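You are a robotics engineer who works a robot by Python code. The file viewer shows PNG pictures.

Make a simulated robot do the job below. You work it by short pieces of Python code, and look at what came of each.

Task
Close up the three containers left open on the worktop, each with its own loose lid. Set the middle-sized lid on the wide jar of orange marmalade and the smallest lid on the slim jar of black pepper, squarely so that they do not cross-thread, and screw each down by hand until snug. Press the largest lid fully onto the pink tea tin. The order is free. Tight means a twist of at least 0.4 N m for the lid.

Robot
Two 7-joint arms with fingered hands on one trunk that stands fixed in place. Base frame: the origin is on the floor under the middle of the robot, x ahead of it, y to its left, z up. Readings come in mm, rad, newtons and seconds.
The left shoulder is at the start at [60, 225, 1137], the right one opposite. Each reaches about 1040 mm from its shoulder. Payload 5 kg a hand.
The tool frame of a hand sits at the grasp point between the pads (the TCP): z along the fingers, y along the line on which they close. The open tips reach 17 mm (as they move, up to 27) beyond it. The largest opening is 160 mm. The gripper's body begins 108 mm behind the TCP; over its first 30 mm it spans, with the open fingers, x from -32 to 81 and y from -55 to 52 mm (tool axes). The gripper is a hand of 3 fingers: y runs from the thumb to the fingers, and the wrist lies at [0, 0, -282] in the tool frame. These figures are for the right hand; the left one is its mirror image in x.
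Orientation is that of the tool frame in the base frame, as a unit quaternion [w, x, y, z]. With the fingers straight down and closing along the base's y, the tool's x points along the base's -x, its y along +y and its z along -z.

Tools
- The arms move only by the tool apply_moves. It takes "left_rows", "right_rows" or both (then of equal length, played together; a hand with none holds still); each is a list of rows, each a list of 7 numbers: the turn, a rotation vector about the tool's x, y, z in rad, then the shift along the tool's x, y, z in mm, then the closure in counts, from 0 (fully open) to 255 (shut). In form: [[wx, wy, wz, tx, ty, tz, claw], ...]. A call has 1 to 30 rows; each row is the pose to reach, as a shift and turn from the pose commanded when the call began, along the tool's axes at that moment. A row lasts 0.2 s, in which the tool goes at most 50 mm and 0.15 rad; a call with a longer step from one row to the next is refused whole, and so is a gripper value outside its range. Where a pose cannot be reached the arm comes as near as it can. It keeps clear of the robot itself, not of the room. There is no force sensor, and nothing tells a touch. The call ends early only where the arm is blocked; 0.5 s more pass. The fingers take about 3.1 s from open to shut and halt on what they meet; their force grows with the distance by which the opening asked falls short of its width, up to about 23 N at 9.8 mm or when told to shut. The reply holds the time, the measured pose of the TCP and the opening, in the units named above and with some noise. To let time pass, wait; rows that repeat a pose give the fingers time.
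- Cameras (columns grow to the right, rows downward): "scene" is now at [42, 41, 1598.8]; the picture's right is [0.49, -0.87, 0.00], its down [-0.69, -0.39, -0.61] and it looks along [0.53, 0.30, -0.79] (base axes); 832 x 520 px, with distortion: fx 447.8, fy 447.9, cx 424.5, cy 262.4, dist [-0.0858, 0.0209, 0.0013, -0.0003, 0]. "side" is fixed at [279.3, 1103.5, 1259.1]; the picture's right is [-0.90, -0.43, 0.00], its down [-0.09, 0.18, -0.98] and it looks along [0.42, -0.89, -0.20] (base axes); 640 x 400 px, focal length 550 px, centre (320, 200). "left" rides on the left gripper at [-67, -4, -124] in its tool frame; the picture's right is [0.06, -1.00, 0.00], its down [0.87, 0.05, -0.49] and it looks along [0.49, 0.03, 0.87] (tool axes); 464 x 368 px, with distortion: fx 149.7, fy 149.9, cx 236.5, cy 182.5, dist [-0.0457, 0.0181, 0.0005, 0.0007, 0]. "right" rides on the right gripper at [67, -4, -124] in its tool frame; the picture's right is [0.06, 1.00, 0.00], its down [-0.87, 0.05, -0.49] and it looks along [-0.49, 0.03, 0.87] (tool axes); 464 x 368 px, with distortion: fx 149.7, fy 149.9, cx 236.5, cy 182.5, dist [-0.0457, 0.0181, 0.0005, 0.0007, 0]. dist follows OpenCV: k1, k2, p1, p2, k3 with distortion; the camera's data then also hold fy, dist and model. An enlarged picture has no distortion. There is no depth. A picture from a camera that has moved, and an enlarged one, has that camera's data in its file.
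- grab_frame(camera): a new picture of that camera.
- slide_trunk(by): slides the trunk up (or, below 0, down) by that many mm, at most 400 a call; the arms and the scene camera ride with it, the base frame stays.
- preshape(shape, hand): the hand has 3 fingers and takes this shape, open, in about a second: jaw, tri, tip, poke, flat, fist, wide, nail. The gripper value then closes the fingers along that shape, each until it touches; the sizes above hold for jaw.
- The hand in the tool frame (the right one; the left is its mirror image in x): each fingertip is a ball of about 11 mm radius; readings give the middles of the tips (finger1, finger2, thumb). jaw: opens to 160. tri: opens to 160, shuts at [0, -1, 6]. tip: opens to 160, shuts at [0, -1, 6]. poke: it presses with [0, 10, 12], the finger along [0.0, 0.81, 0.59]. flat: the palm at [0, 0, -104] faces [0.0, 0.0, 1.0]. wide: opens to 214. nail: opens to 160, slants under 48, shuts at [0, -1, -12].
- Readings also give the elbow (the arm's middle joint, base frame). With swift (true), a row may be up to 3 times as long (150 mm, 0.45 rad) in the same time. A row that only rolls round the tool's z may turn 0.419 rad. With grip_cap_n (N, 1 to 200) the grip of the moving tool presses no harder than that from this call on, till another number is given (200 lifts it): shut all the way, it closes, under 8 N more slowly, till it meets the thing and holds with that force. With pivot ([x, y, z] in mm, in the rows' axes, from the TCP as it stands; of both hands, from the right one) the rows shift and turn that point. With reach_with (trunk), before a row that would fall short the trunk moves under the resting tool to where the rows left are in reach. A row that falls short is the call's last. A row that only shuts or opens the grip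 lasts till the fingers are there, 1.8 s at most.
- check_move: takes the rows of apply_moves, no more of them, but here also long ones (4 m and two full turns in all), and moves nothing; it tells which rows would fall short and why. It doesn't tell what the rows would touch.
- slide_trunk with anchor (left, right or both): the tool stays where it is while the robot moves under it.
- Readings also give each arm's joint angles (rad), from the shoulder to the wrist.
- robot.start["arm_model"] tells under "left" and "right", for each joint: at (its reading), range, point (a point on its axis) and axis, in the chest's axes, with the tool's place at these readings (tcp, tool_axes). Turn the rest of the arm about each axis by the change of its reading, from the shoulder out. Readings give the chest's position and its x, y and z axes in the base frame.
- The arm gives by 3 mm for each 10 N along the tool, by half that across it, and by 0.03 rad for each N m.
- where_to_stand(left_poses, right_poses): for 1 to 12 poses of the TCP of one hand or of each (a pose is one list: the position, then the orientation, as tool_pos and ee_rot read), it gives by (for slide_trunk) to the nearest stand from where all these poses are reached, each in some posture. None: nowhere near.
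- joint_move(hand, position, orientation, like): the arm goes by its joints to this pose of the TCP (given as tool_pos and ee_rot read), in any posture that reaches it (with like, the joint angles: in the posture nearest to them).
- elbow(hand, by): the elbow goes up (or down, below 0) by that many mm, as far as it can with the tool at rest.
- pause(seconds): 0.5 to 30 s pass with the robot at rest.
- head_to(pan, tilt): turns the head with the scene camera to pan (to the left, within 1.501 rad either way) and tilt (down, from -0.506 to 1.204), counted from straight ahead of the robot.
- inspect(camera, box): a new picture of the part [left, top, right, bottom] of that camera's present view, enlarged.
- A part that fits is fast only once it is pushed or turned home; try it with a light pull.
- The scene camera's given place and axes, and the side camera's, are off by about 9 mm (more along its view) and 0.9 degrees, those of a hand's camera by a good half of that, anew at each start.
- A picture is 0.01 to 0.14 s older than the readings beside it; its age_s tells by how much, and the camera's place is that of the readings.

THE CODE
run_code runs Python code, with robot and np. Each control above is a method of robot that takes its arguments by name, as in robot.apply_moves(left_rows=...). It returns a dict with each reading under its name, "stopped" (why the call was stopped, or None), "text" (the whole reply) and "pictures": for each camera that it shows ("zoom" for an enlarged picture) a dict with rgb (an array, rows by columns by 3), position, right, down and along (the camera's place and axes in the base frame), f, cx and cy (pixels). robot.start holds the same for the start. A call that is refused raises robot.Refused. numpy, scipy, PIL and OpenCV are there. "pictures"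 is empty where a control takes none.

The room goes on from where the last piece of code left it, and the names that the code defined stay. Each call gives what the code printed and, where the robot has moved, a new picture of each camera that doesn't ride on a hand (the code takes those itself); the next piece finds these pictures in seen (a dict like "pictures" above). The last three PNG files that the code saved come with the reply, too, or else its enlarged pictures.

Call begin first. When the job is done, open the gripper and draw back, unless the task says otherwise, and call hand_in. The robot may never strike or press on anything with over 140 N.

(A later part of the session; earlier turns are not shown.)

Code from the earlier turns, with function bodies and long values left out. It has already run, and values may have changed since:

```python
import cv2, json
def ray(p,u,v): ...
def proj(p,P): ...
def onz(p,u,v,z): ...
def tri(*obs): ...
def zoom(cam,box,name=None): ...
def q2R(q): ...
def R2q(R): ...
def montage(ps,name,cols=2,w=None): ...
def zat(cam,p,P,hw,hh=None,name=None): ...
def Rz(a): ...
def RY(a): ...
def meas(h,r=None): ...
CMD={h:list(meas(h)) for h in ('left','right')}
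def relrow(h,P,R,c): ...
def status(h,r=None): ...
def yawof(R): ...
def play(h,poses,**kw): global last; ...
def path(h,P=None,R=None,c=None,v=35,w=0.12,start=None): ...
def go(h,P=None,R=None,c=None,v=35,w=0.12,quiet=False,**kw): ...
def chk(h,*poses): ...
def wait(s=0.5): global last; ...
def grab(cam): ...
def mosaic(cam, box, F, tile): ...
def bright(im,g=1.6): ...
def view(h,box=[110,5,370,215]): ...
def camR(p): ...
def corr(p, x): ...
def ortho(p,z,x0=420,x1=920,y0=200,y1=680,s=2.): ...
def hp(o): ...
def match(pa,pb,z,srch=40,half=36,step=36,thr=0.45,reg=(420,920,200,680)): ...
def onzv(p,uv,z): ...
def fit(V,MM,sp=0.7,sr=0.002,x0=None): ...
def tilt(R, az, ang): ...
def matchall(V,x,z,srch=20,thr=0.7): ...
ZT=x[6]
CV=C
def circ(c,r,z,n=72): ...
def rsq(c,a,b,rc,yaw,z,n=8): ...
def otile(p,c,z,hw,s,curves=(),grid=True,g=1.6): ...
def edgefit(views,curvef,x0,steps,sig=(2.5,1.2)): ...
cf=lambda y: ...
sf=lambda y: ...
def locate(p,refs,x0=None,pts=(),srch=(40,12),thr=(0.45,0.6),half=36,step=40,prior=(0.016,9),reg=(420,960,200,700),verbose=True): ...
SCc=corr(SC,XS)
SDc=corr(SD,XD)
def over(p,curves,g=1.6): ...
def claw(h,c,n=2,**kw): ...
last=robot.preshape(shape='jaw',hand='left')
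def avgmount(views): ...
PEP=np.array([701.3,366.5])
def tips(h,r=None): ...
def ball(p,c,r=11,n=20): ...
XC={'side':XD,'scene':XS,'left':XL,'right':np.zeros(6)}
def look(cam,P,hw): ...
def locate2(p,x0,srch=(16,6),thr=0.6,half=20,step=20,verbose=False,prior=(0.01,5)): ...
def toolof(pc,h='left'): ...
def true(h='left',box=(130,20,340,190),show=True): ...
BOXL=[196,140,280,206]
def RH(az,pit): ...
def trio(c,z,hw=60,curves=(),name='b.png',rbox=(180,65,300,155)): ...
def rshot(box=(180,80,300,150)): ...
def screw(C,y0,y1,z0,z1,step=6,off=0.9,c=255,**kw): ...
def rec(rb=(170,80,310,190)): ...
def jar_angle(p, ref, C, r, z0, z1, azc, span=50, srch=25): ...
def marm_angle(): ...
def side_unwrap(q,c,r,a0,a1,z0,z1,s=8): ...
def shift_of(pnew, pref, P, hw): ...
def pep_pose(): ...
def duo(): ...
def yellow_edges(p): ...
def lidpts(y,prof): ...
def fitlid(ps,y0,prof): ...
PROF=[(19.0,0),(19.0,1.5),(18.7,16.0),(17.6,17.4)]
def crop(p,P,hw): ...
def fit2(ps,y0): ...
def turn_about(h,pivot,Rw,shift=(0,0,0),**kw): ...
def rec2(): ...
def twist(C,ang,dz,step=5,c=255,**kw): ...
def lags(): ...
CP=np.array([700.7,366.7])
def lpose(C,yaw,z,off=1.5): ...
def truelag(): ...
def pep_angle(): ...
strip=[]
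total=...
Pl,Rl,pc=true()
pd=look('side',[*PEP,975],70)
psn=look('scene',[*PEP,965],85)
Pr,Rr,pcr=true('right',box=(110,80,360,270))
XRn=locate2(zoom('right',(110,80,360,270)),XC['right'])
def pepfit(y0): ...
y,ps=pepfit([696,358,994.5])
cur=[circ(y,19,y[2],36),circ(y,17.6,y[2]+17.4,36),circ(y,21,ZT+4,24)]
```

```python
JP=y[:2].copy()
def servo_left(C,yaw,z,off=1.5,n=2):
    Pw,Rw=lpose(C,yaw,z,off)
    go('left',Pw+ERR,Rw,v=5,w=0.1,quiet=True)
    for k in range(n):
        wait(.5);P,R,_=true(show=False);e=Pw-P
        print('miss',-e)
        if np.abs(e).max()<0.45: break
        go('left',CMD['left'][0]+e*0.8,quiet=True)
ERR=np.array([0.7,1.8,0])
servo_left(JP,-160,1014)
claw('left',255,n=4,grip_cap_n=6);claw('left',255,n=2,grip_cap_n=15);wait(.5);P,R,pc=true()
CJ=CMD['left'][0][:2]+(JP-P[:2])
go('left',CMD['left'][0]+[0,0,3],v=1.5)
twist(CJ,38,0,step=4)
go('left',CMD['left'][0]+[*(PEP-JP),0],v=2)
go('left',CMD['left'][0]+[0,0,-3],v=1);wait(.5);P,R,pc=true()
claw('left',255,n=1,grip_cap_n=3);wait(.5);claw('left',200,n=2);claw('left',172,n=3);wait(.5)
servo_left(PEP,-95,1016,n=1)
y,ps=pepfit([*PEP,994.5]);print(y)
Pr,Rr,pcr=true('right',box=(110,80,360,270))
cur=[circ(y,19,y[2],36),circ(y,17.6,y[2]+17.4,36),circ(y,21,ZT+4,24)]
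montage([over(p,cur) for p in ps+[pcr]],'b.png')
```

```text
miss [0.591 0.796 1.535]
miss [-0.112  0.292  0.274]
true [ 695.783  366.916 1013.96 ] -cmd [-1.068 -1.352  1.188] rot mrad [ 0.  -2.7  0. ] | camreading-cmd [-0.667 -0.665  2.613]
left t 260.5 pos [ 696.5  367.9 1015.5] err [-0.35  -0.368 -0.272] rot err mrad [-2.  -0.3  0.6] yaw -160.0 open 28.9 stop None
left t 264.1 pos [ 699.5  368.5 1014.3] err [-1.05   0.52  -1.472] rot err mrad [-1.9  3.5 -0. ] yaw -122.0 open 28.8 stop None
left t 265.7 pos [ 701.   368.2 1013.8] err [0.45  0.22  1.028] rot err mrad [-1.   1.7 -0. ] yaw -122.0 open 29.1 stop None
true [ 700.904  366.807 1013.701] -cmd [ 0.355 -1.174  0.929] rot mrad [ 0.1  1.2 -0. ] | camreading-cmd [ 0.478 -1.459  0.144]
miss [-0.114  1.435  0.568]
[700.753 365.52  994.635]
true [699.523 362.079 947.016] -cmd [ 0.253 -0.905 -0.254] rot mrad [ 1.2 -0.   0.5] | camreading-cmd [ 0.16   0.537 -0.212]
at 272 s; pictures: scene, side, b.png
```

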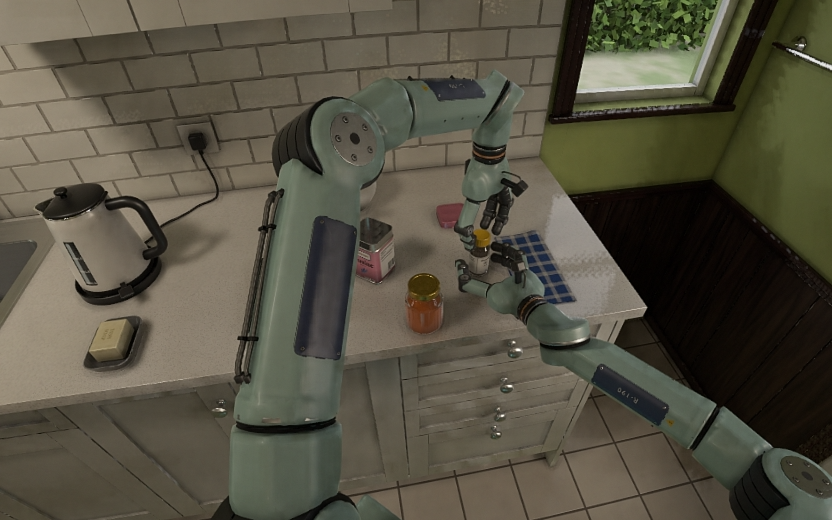

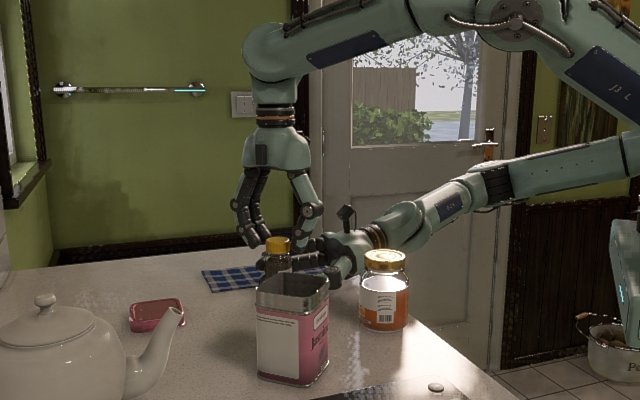

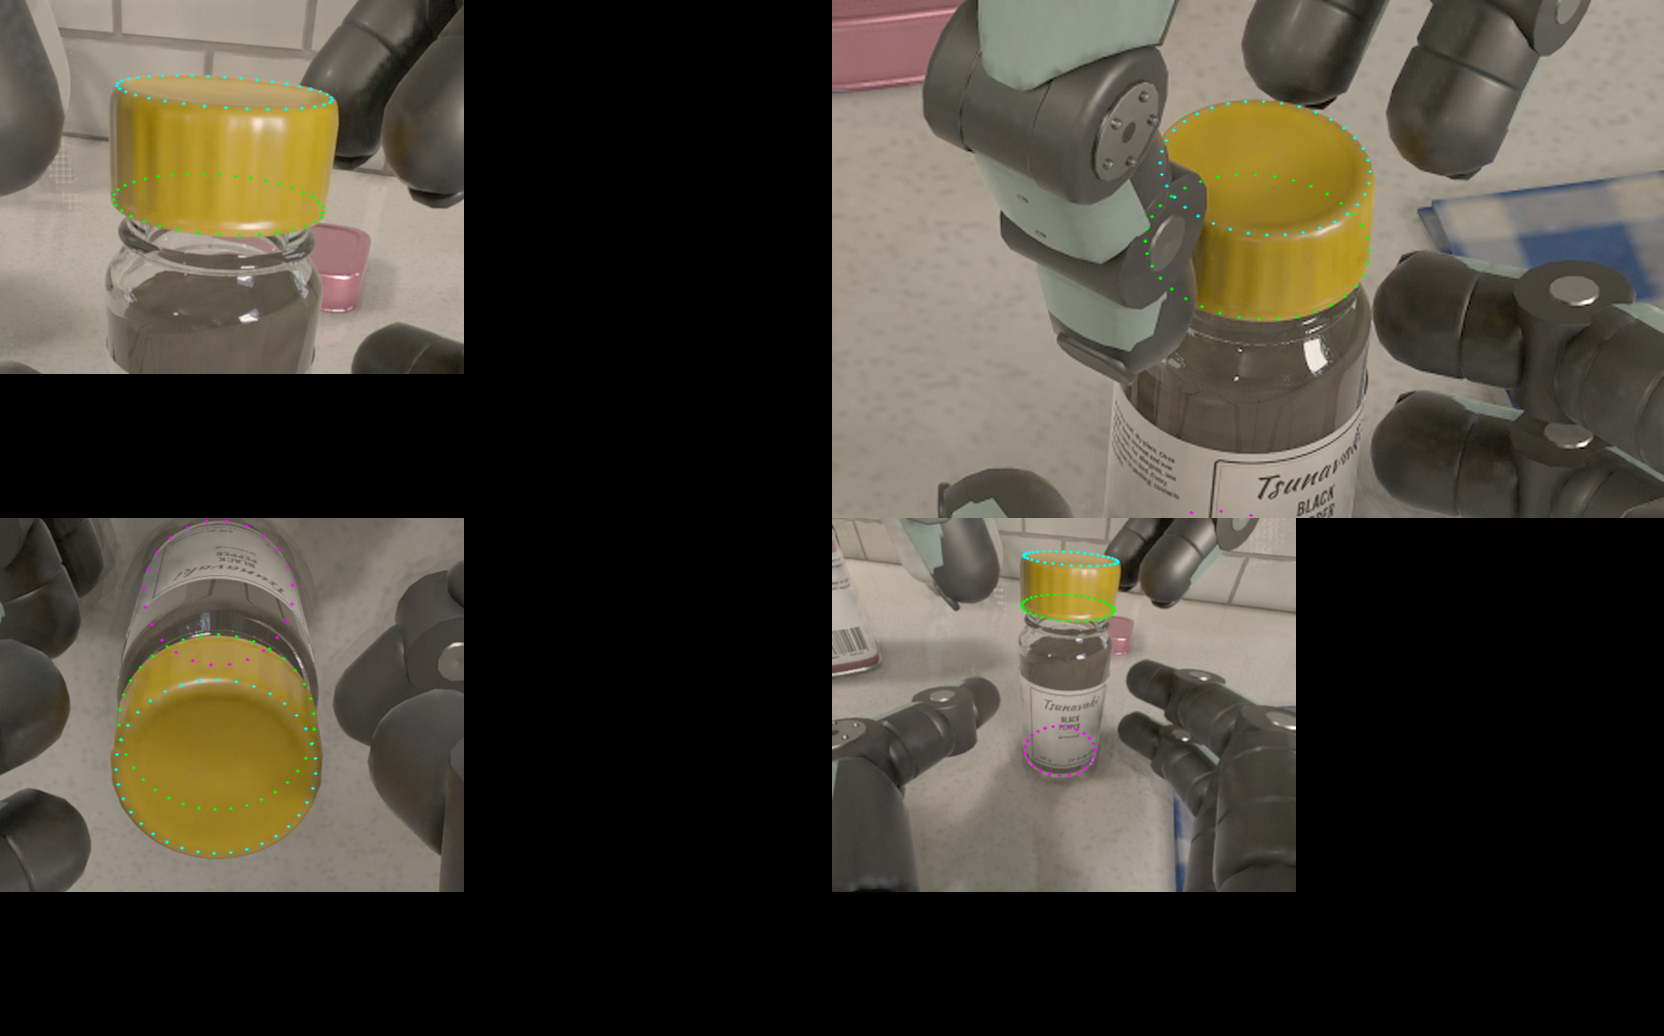

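```python
JP=y[:2].copy();ERR=np.array([0.5,0.7,-0.4])
servo_left(JP,-95,1015,n=3)
claw('left',255,n=4,grip_cap_n=6);claw('left',255,n=2,grip_cap_n=200);wait(.5);P,R,pc=true()
CJ=CMD['left'][0][:2]+(JP-P[:2]);print(CJ)
go('left',CMD['left'][0]+[0,0,-4],v=1);wait(.5);P,R,pc=true()
RP=RH(60,5)
want=np.r_[JP,956]-RP@[0,-0.3,6.3]
go('right',want,RP,v=4,c=172)
for k in range(2):
    wait(.5);Pr,Rr,pcr=true('right',box=(110,80,360,270));e=want-Pr;print('miss in tool',-RP.T@e)
    if np.abs(e).max()<0.5: break
    go('right',CMD['right'][0]+0.8*e,quiet=True)
wait(.5);Pr,Rr,pcr=true('right',box=(110,80,360,270));print('jar in tool',Rr.T@(np.r_[JP,Pr[2]]-Pr))
claw('right',255,n=4,grip_cap_n=4);wait(.5);claw('right',255,n=4,grip_cap_n=200);wait(1);status('right');print(last['right_fingertips'])
print(truelag())
XRn=locate2(zoom('right',(110,80,360,270)),XC['right'])
y,ps=pepfit([*JP,994.5]);print(y)
Pr,Rr,pcr=true('right',box=(110,80,360,270))
cur=[circ(y,19,y[2],36),circ(y,17.6,y[2]+17.4,36),circ(y,21,ZT+4,24)]
montage([over(p,cur) for p in ps+[pcr]],'b.png')
```

```text
miss [-0.523  0.418  1.081]
miss [ 0.196 -0.137 -0.175]
true [ 699.549  365.621 1014.406] -cmd [-0.628 -0.396  0.671] rot mrad [-2.4  3.8 -0.6] | camreading-cmd [-0.657  0.347  0.521]
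[701.38  365.916]
left t 278.2 pos [ 699.7  364.7 1013.1] err [-0.477 -1.317  3.365] rot err mrad [-0.  0.  1.] yaw -94.9 open 29.4 stop None
true [ 699.622  364.852 1013.441] -cmd [-0.555 -1.164  3.706] rot mrad [-1.5 -0.1 -0.6] | camreading-cmd [0.102 0.112 3.931]
right t 279.7 pos [698.4 360.1 955.3] err [ 0.526  0.165 -1.249] rot err mrad [-1.8 -0.1 -0.8] yaw -119.4 open 51.8 stop None
true [697.822 359.228 956.976] -cmd [-0.053 -0.707  0.427] rot mrad [-0.2 -2.3  0.3] | camreading-cmd [ 0.934  1.02  -0.724]
miss in tool [ 0.37   0.307 -0.673]
true [698.552 359.812 956.921] -cmd [ 0.635 -0.688  0.714] rot mrad [-0.5 -2.2  0.7] | camreading-cmd [1.351 1.223 0.569]
miss in tool [0.391 0.648 0.199]
true [697.51  359.194 956.07 ] -cmd [ 0.135 -1.404  0.16 ] rot mrad [-0.5 -2.3  0.6] | camreading-cmd [0.571 1.159 0.511]
jar in tool [ 0.615 -0.35   7.074]
right t 286.2 pos [696.7 361.1 955.5] err [-0.675  0.502 -0.41 ] rot err mrad [-1.2 -1.5 -3.9] yaw -119.0 open 37.5 stop None
[[14.9, 30.7, 6.2], [-14.8, 29.2, 6.3], [-0.8, -29.6, 3.7]]
L 0.8 dz 3.56 | R -1.7
[702.382 364.83  994.939]
true [698.197 359.441 956.081] -cmd [ 0.822 -1.158  0.171] rot mrad [-0.9 -2.5 -1.7] | camreading-cmd [ 0.589  0.245 -0.872]
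at 286 s; pictures: scene, side, b.png
```

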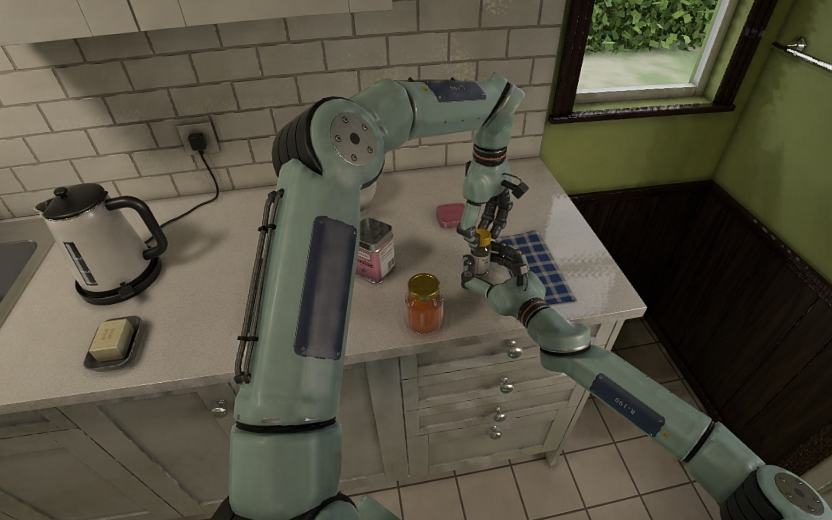

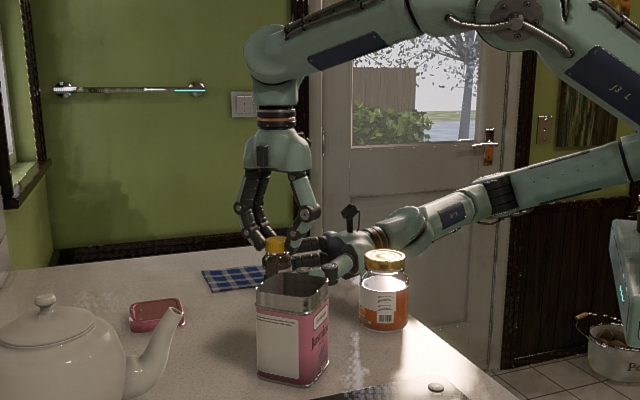

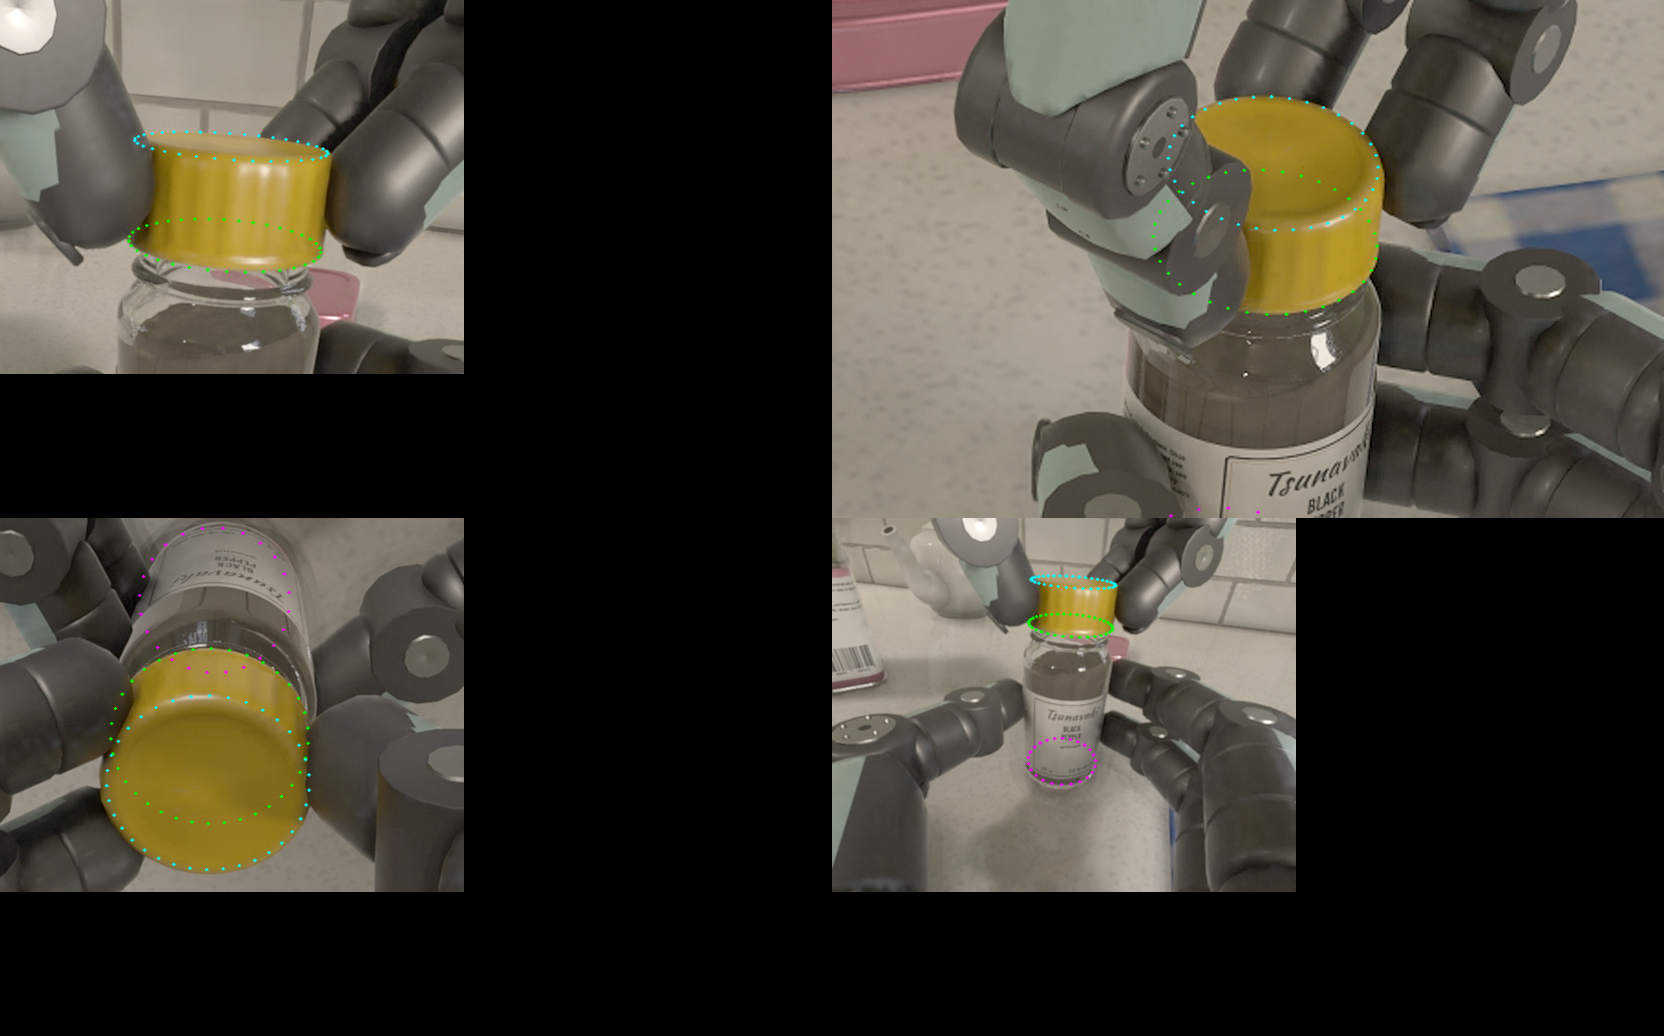

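```python
rim=np.array([702.,365.,1008.3]);PEPREF2=corr(zoom('right',(185,140,285,220)),XRn)
CJ=np.array([702.9,365.9])
twist(CJ,0,-1.5);twist(CJ,0,-1.5);wait(.5);print(truelag(),pep_angle())
strip=[];prev=0;slip=0
for k in range(9):
    twist(CJ,-3,-0.15,step=1.5);wait(.5);a=pep_angle();print(3*(k+1),'cmd z %.1f'%CMD['left'][0][2],truelag(),[float(v) for v in lags()],a,last['left_opening'],last['right_opening'])
    strip.append(bright(zoom('right',(175,85,295,205))['rgb']))
    slip=slip+1 if (prev-a[0]>2.2 and k>1) else 0;prev=a[0]
    if lags()[0]>23 or slip>=2 or a[1]<0.6 or last['right_opening']<36: break
montage(strip[-8:],'b.png',cols=4)
```

```text
L 0.5 dz 6.17 | R -1.8 (0.25, 0.98)
3 cmd z 1006.6 L 4.4 dz 6.17 | R -5.5 [5.2, -7.2] (-0.75, 0.98) 29.7 37.5
6 cmd z 1006.4 L 11.7 dz 6.22 | R -8.6 [12.2, -9.0] (-1.75, 0.98) 29.5 37.7
9 cmd z 1006.3 L 15.2 dz 6.34 | R -11.0 [16.2, -12.2] (-4.0, 0.97) 29.5 37.7
12 cmd z 1006.1 L 18.0 dz 6.21 | R -14.0 [20.1, -17.9] (-6.25, 0.96) 29.5 37.7
at 292 s; pictures: scene, side, b.png
```

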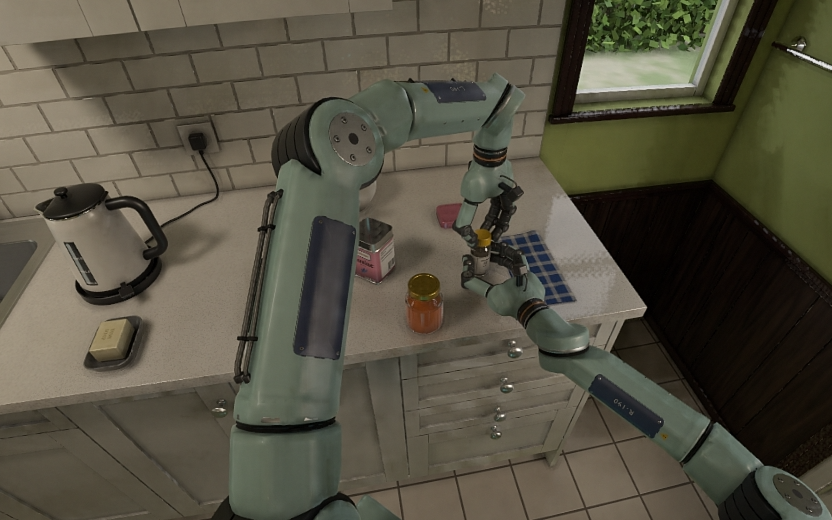

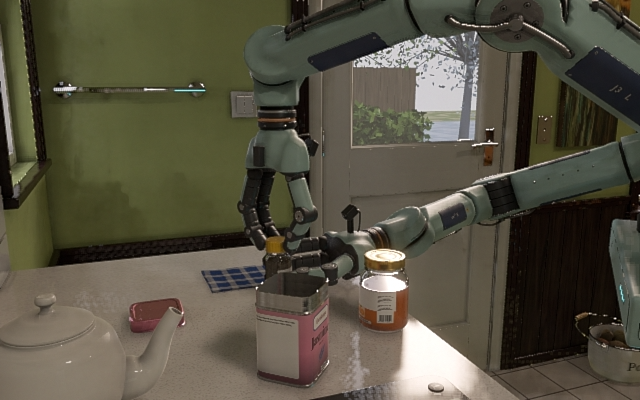

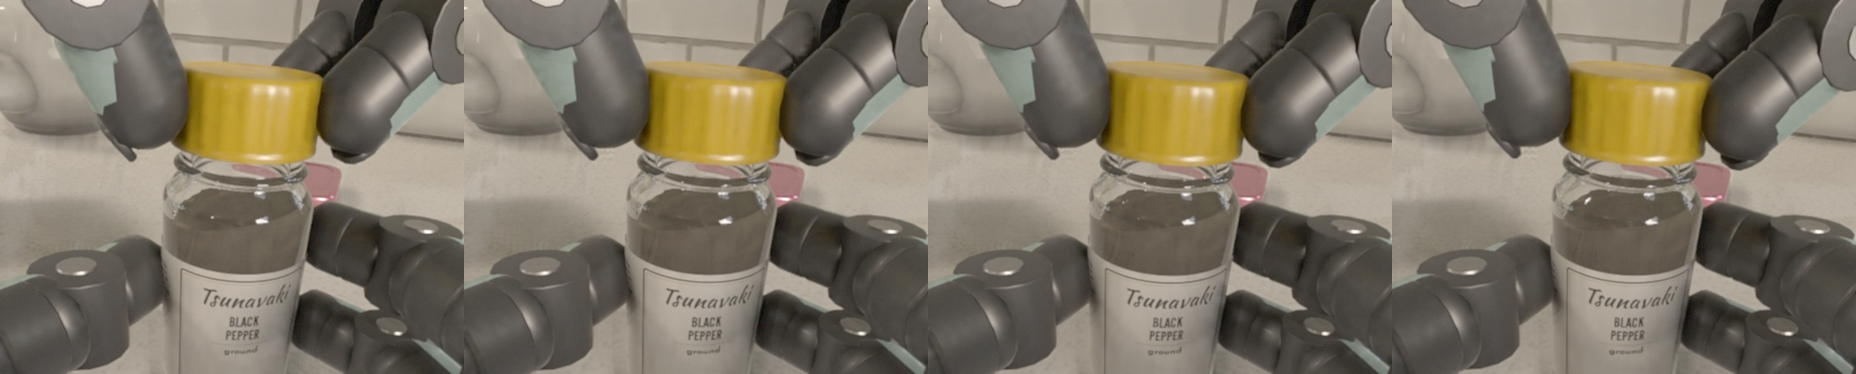

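```python
strip=[];best=18
for k in range(4):
    twist(CJ,-3,-0.15,step=1.5);wait(.5);a=pep_angle();s_=truelag();print(12+3*(k+1),'cmd z %.1f'%CMD['left'][0][2],s_,[float(v) for v in lags()],a,last['left_opening'],last['right_opening'])
    strip.append(bright(zoom('right',(175,85,295,205))['rgb']))
    Lg=float(s_.split()[1])
    if Lg>21 or Lg<best-3 or a[1]<0.7 or last['right_opening']<36.3 or a[0]<-14: break
    best=max(best,Lg)
montage(strip,'b.png',cols=4)
```

```text
15 cmd z 1006.0 L 22.7 dz 6.34 | R -15.6 [23.7, -17.3] (-6.75, 0.96) 29.4 37.0
at 294 s; pictures: scene, side, b.png
```

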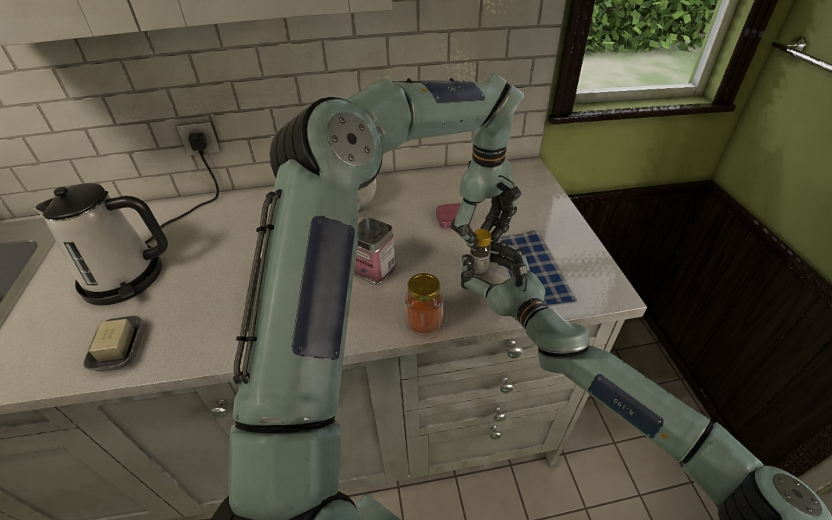

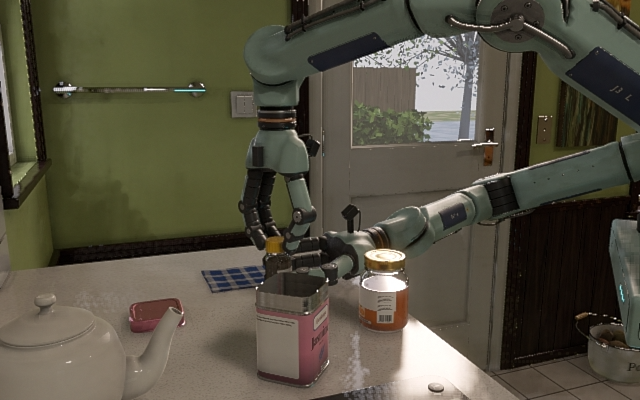

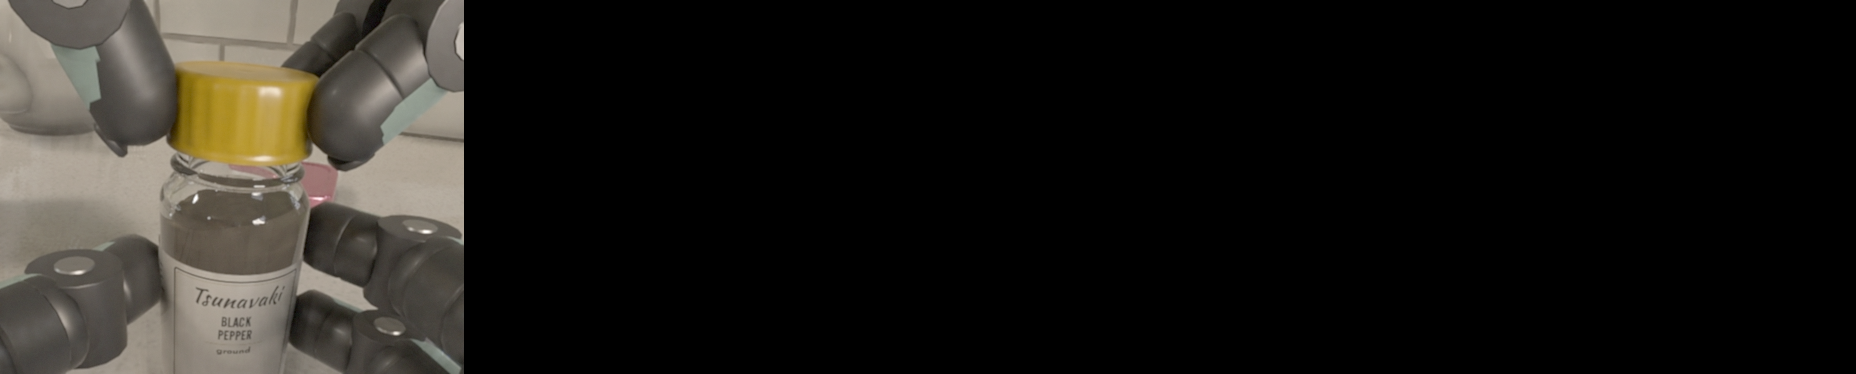

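```python
twist(CJ,3,1.5,step=1.5);twist(CJ,2.5,2.5,step=1.2);twist(CJ,0,1.8);wait(.5);print(truelag(),lags())
claw('right',255,n=1,grip_cap_n=4);wait(.5);claw('right',185,n=2);claw('right',140,n=3);wait(.5);print(truelag(),lags())
claw('left',255,n=1,grip_cap_n=3);wait(.5);claw('left',200,n=2);claw('left',160,n=3);wait(1);print(truelag(),lags())
go('left',CMD['left'][0]+[0,0,50],v=12)
go('right',CMD['right'][0]-RP[:,2]*60,v=12);wait(.5)
Pr,Rr,pcr=true('right',box=(110,80,360,270));XRn=locate2(zoom('right',(110,80,360,270)),XC['right'])
pr=corr(zoom('right',(190,100,290,215)),XRn);pd=look('side',[*PEP,990],55);psn=look('scene',[*PEP,965],85)
cur=[circ(PEP,19,994.5,36),circ(PEP,21,ZT+4,24)]
montage([over(p,cur) for p in (pr,pd,psn)],'b.png')
```

```text
L 7.6 dz 1.06 | R -8.1 [np.float64(7.7), np.float64(-9.0)]
L -0.1 dz 0.91 | R 0.3 [np.float64(-0.7), np.float64(1.1)]
L -0.7 dz -0.08 | R 0.4 [np.float64(-0.7), np.float64(-0.8)]
left t 306.6 pos [ 699.5  365.8 1063.2] err [-0.733 -0.664  1.415] rot err mrad [-1.9 -4.  -0.7] yaw -104.5 open 60.0 stop None
right t 308.0 pos [668.5 309.4 960.1] err [ 1.011  0.565 -1.039] rot err mrad [ 0.1 -0.7 -2.7] yaw -119.8 open 71.2 stop None
true [668.652 308.842 960.544] -cmd [ 1.163  0.008 -0.595] rot mrad [-0.6 -1.8  0.5] | camreading-cmd [ 1.701  1.723 -1.913]
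at 309 s; pictures: scene, side, b.png
```

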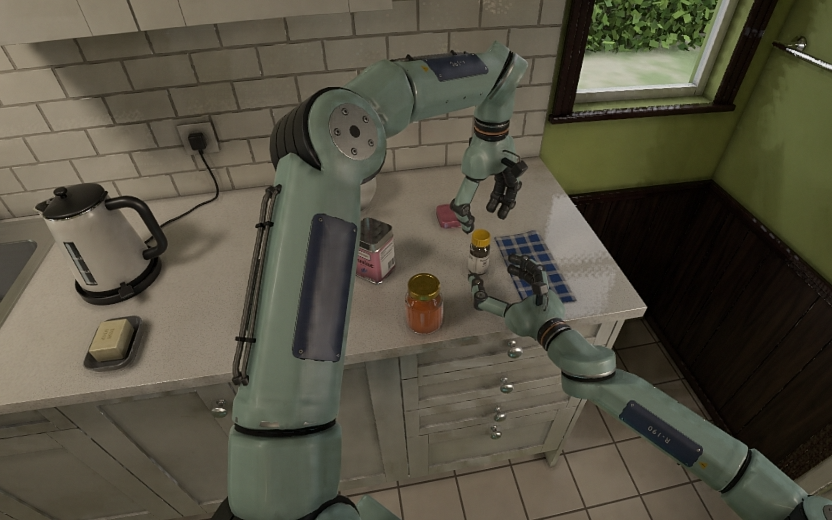

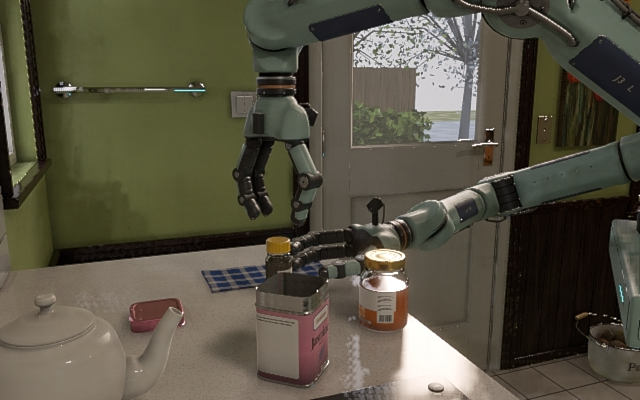

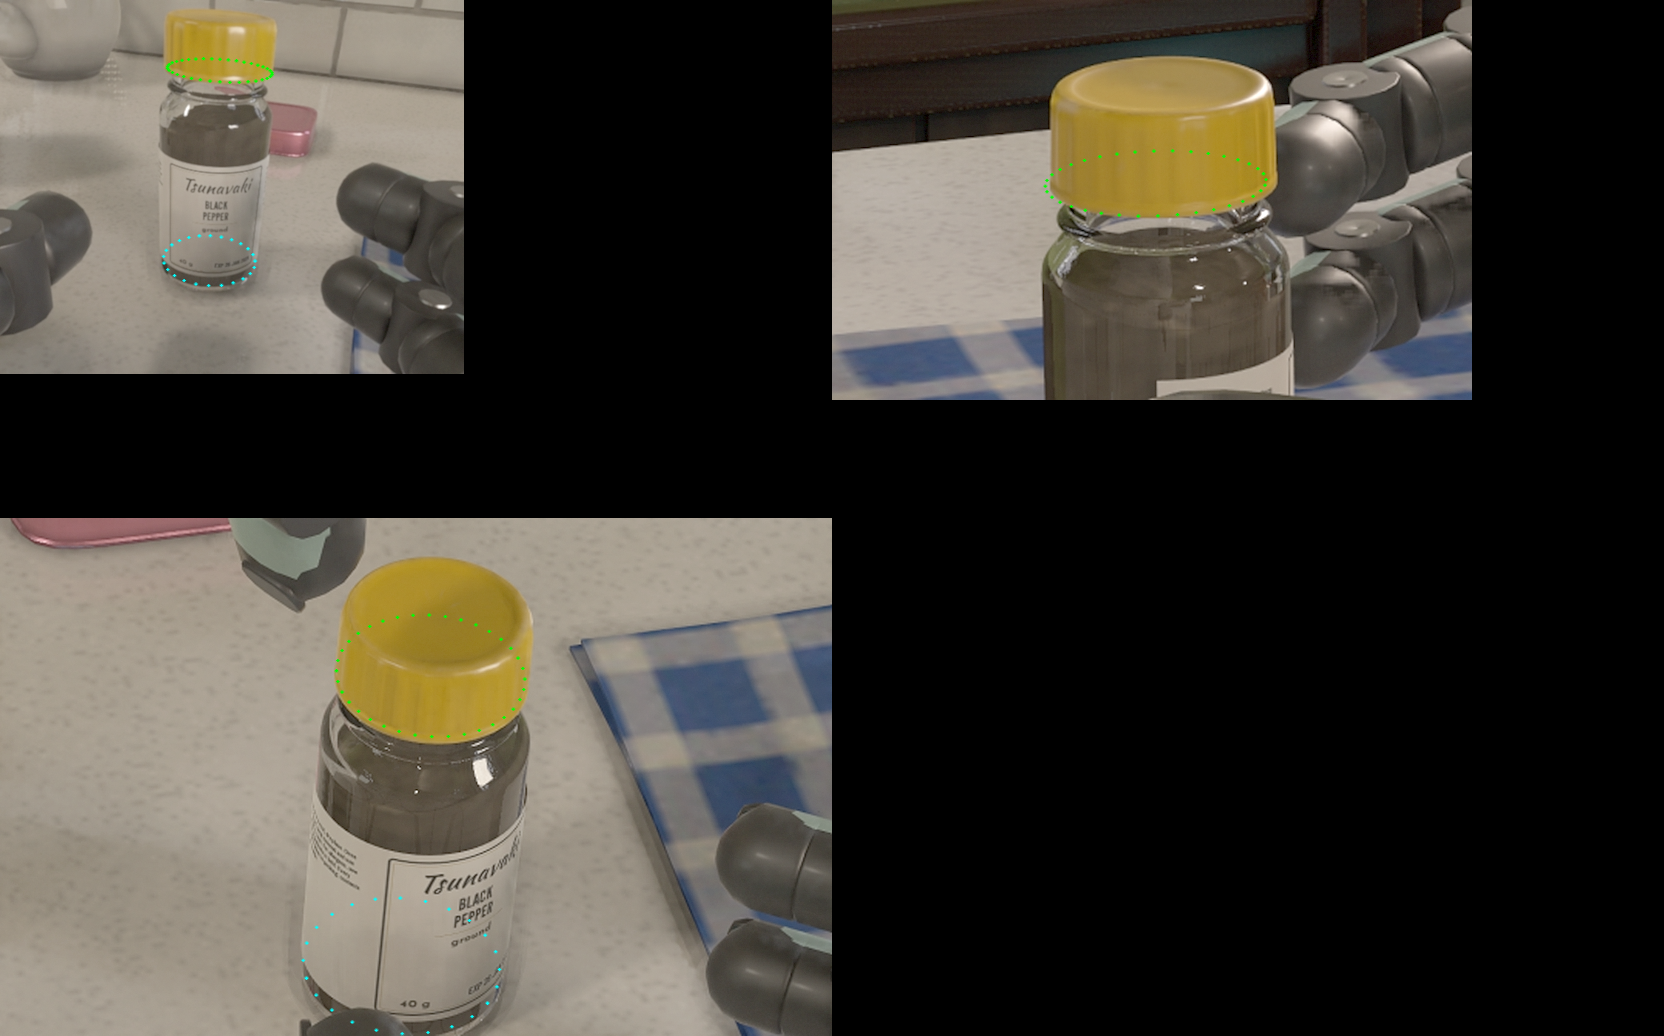

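```python
go('right',CMD['right'][0]-RP[:,2]*70+[0,0,40],v=20)
def lidcurve(y): return rsq(y[:2],y[3],y[3],y[4],y[5],y[2])
pk=edgefit([CV[4],CV[6],SCc,SDc],lidcurve,[830.5,511.3,926.5,37,14,45],[.3,.3,.4,.3,1,.5],sig=(1.5,1.0));print(pk)
tin=edgefit([CV[5],CV[7],SCc,SDc],lambda y:rsq(y[:2],y[3],y[3],y[4],y[5],y[2]),[573.2,558.3,1021.7,36.3,15,3],[.3,.3,.3,.3,1,.5],sig=(1.5,1.0));print(tin)
RT=tilt(RY(45),45,15.5);u45=np.array([.7071,.7071,0])
GP=np.r_[pk[:2],932]-u45*6
chk('left',([700,420,1060],RY(-30)),([780,470,1030],tilt(RY(45),45,20)),(GP+[0,0,35],tilt(RY(45),45,17)),(GP,RT))
montage([otile(c_,pk[:2],pk[2],60,4,[lidcurve(pk)]) for c_ in (CV[4],CV[6],SCc)]+[otile(c_,tin[:2],tin[2],48,5,[lidcurve(tin)]) for c_ in (CV[5],CV[7],SCc)],'a.png',cols=3)
```

```text
right t 310.0 pos [ 632.8  249.2 1006.7] err [ 0.178  0.757 -0.54 ] rot err mrad [-0.  -0.8 -5.2] yaw -119.8 open 71.2 stop None
[831.479 512.357 926.105  37.352  14.627  44.98 ]
[ 573.144  558.103 1021.811   36.297   15.345    3.23 ]
every row is in reach
left fingertips at the last pose, as now bent (base frame): [[810.0, 547.0, 930.0], [789.0, 527.0, 922.0], [857.0, 479.0, 927.0]]
at 310 s; pictures: scene, side, a.png
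```

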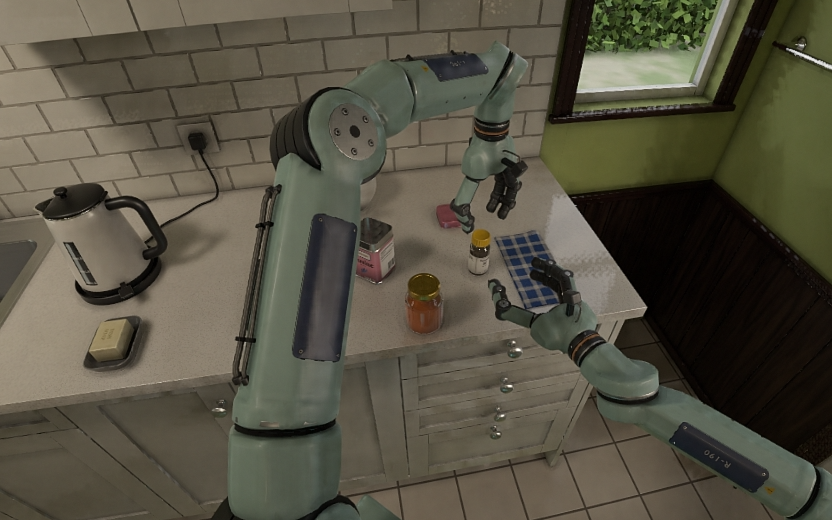

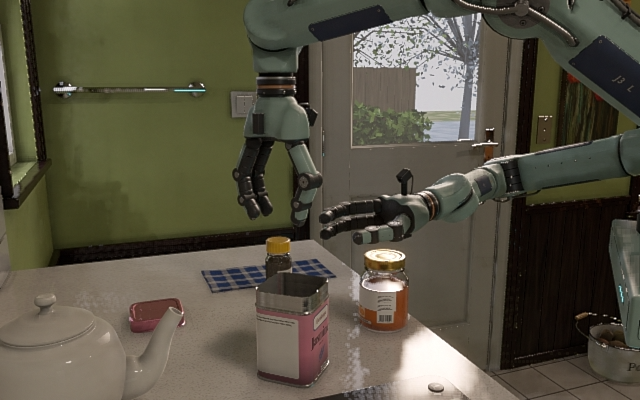

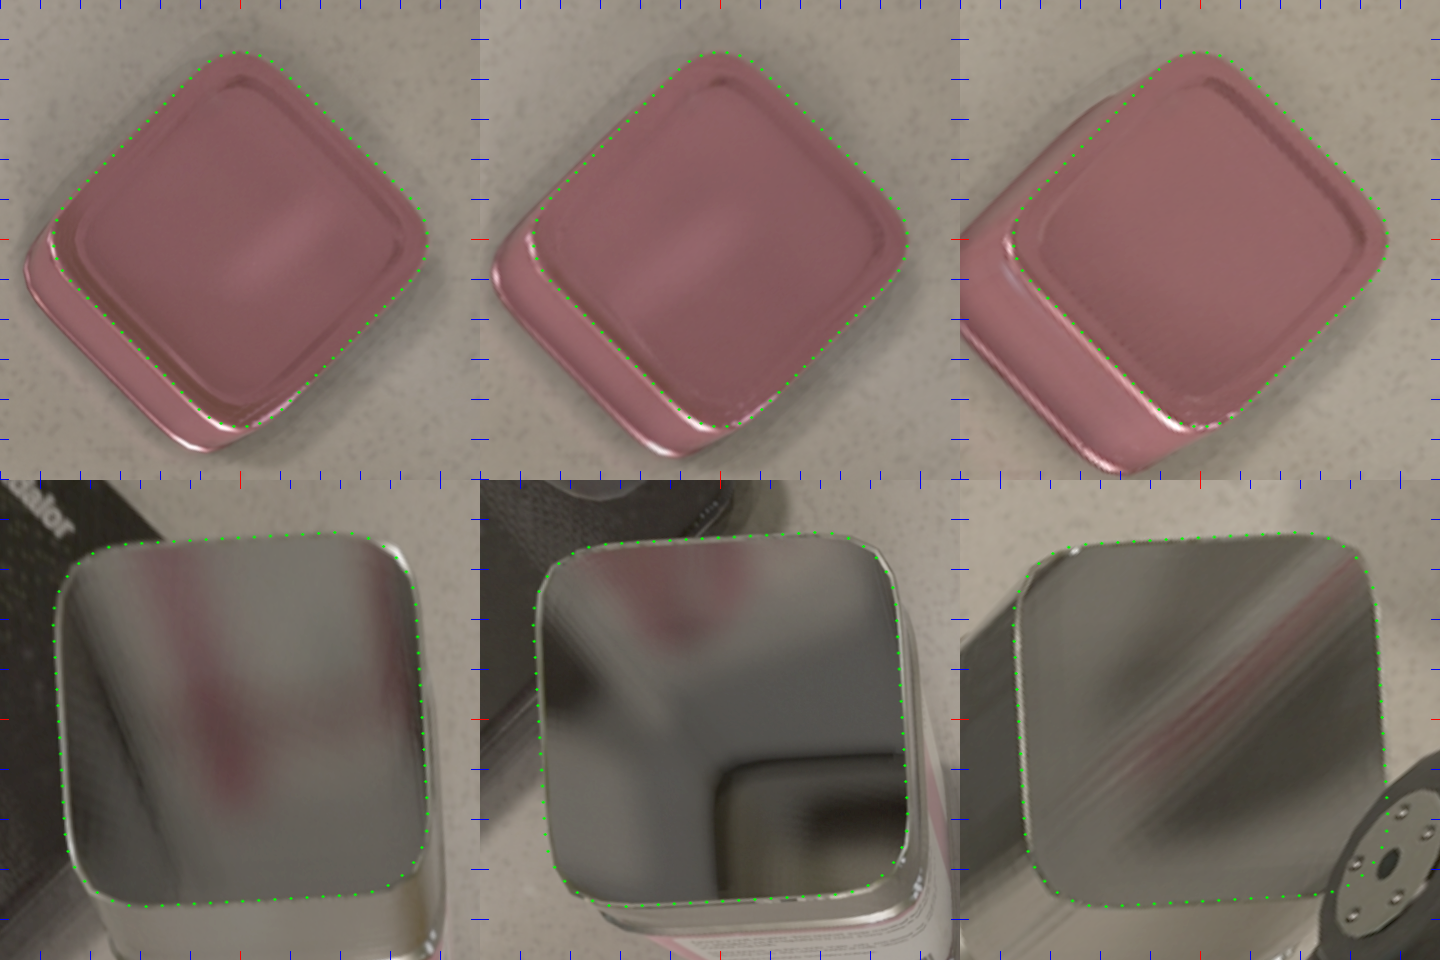

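```python
go('left',[700,420,1065],RY(-30),c=95,w=0.14)
go('left',[780,470,1030],tilt(RY(45),45,20),v=20,w=0.14)
go('left',GP+[0,0,35],tilt(RY(45),45,17),v=15)
go('left',GP+[0,0,6],RT,v=8);wait(.7);print(last['left_joint angles'],last['left_elbow'],last['chest position'])
P,R,pc=true(box=(130,60,340,230))
print('lid in tool',R.T@(np.r_[pk[:2],926]-P),'tips',P+np.array(last['left_fingertips'])@R.T)
montage([over(pc,[lidcurve(pk)]),bright(look('side',[*pk[:2],940],100)['rgb'])],'a.png')
```

```text
left t 312.4 pos [ 698.6  419.7 1063.9] err [-1.4 -0.3 -1.1] rot err mrad [-2.4 -1.4  6. ] yaw -29.7 open 97.6 stop None
left t 314.8 pos [ 779.1  468.2 1031.7] err [-0.9 -1.8  1.7] rot err mrad [-1.6  2.4 -1.7] yaw 44.9 open 97.6 stop None
left t 316.5 pos [825.9 507.9 969. ] err [-1.336 -0.214  2.   ] rot err mrad [4.7 0.8 2.1] yaw 45.1 open 97.6 stop None
left t 317.7 pos [827.2 507.6 939.5] err [-0.036 -0.514  1.5  ] rot err mrad [-0.6  3.   2.1] yaw 45.1 open 97.6 stop None
[0.265, 1.173, 0.019, 0.428, -0.929, 1.457, 1.74] [434.5, 361.0, 1215.3] [-0.3, -1.3, 1137.9]
true [828.106 506.765 939.093] -cmd [ 0.87  -1.349  1.093] rot mrad [0.9 2.2 0.4] | camreading-cmd [-0.697 -1.324  2.104]
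lid in tool [-2.622  1.538 14.312] tips [[797.182 561.415 937.746]
 [776.564 540.1   929.033]
 [872.887 463.456 934.155]]
at 318 s; pictures: scene, side, a.png
```

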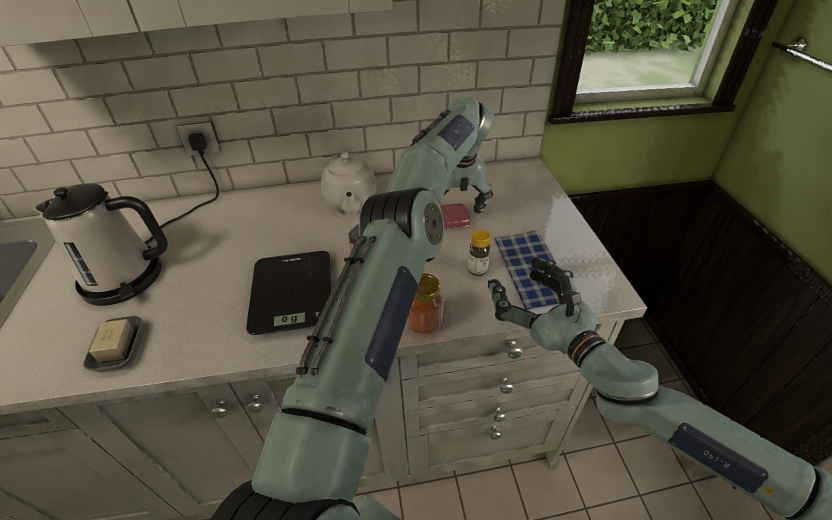

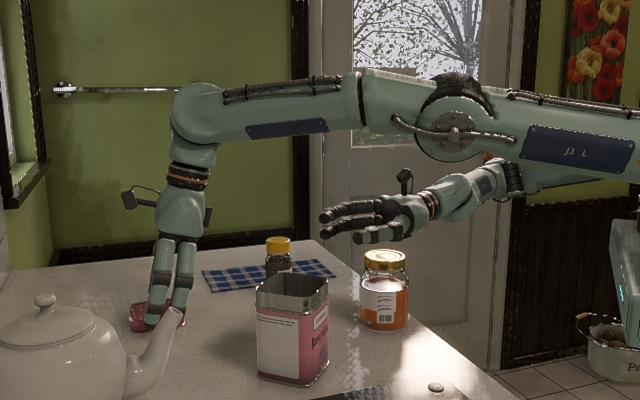

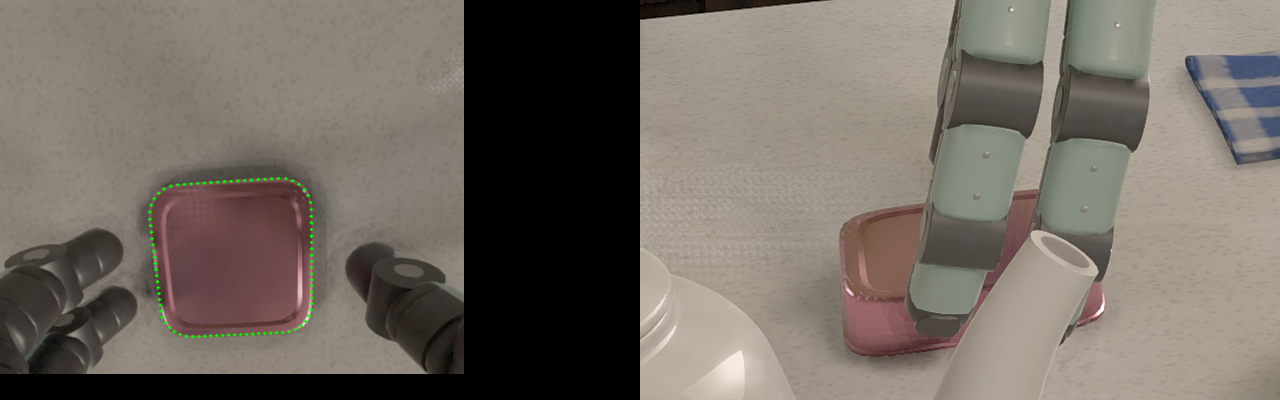

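```python
go('left',CMD['left'][0]+[-0.7,0.7,-3],c=120);go('left',CMD['left'][0]+[0,0,-2.6]);wait(.5);P,R,pc=true(box=(130,60,340,230))
claw('left',255,n=3,grip_cap_n=4);wait(.7);status('left');print(last['left_fingertips'])
K0=zoom('left',(170,120,310,230))
go('left',CMD['left'][0]+[-30,-3,1],v=3);wait(.5);P,R,pc=true(box=(130,60,340,230));print(last['left_fingertips'])
K1=zoom('left',(170,120,310,230))
montage([bright(K0['rgb']),bright(K1['rgb']),bright(look('side',[pk[0]-30,pk[1],940],100)['rgb'])],'a.png',cols=3)
```

```text
left t 319.1 pos [826.8 506.9 936.1] err [ 0.264 -1.914  1.1  ] rot err mrad [2.2 2.  0.4] yaw 45.0 open 88.1 stop None
left t 319.9 pos [826.8 507.8 933.4] err [ 0.264 -1.014  1.   ] rot err mrad [2.2 2.  0.4] yaw 45.0 open 84.2 stop None
true [827.507 506.267 933.295] -cmd [ 0.971 -2.547  0.895] rot mrad [0.2 2.6 0.3] | camreading-cmd [ 0.655 -0.437  0.748]
left t 322.4 pos [826.8 507.7 933.7] err [ 0.264 -1.114  1.3  ] rot err mrad [2.2 2.  0.4] yaw 45.0 open 76.1 stop None
[[-15.1, 47.9, 5.7], [14.8, 48.6, 5.4], [0.6, -49.5, 5.7]]
left t 325.1 pos [795.4 505.  933.4] err [-1.136 -0.814  0.   ] rot err mrad [1.2 3.8 2.3] yaw 45.1 open 75.5 stop None
true [795.75  503.618 934.142] -cmd [-0.786 -2.196  0.742] rot mrad [ 1.3 -0.2  0.1] | camreading-cmd [-0.496 -1.674  1.546]
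[[-14.9, 47.3, 5.8], [14.8, 48.6, 5.4], [0.6, -49.5, 5.7]]
at 326 s; pictures: scene, side, a.png
```

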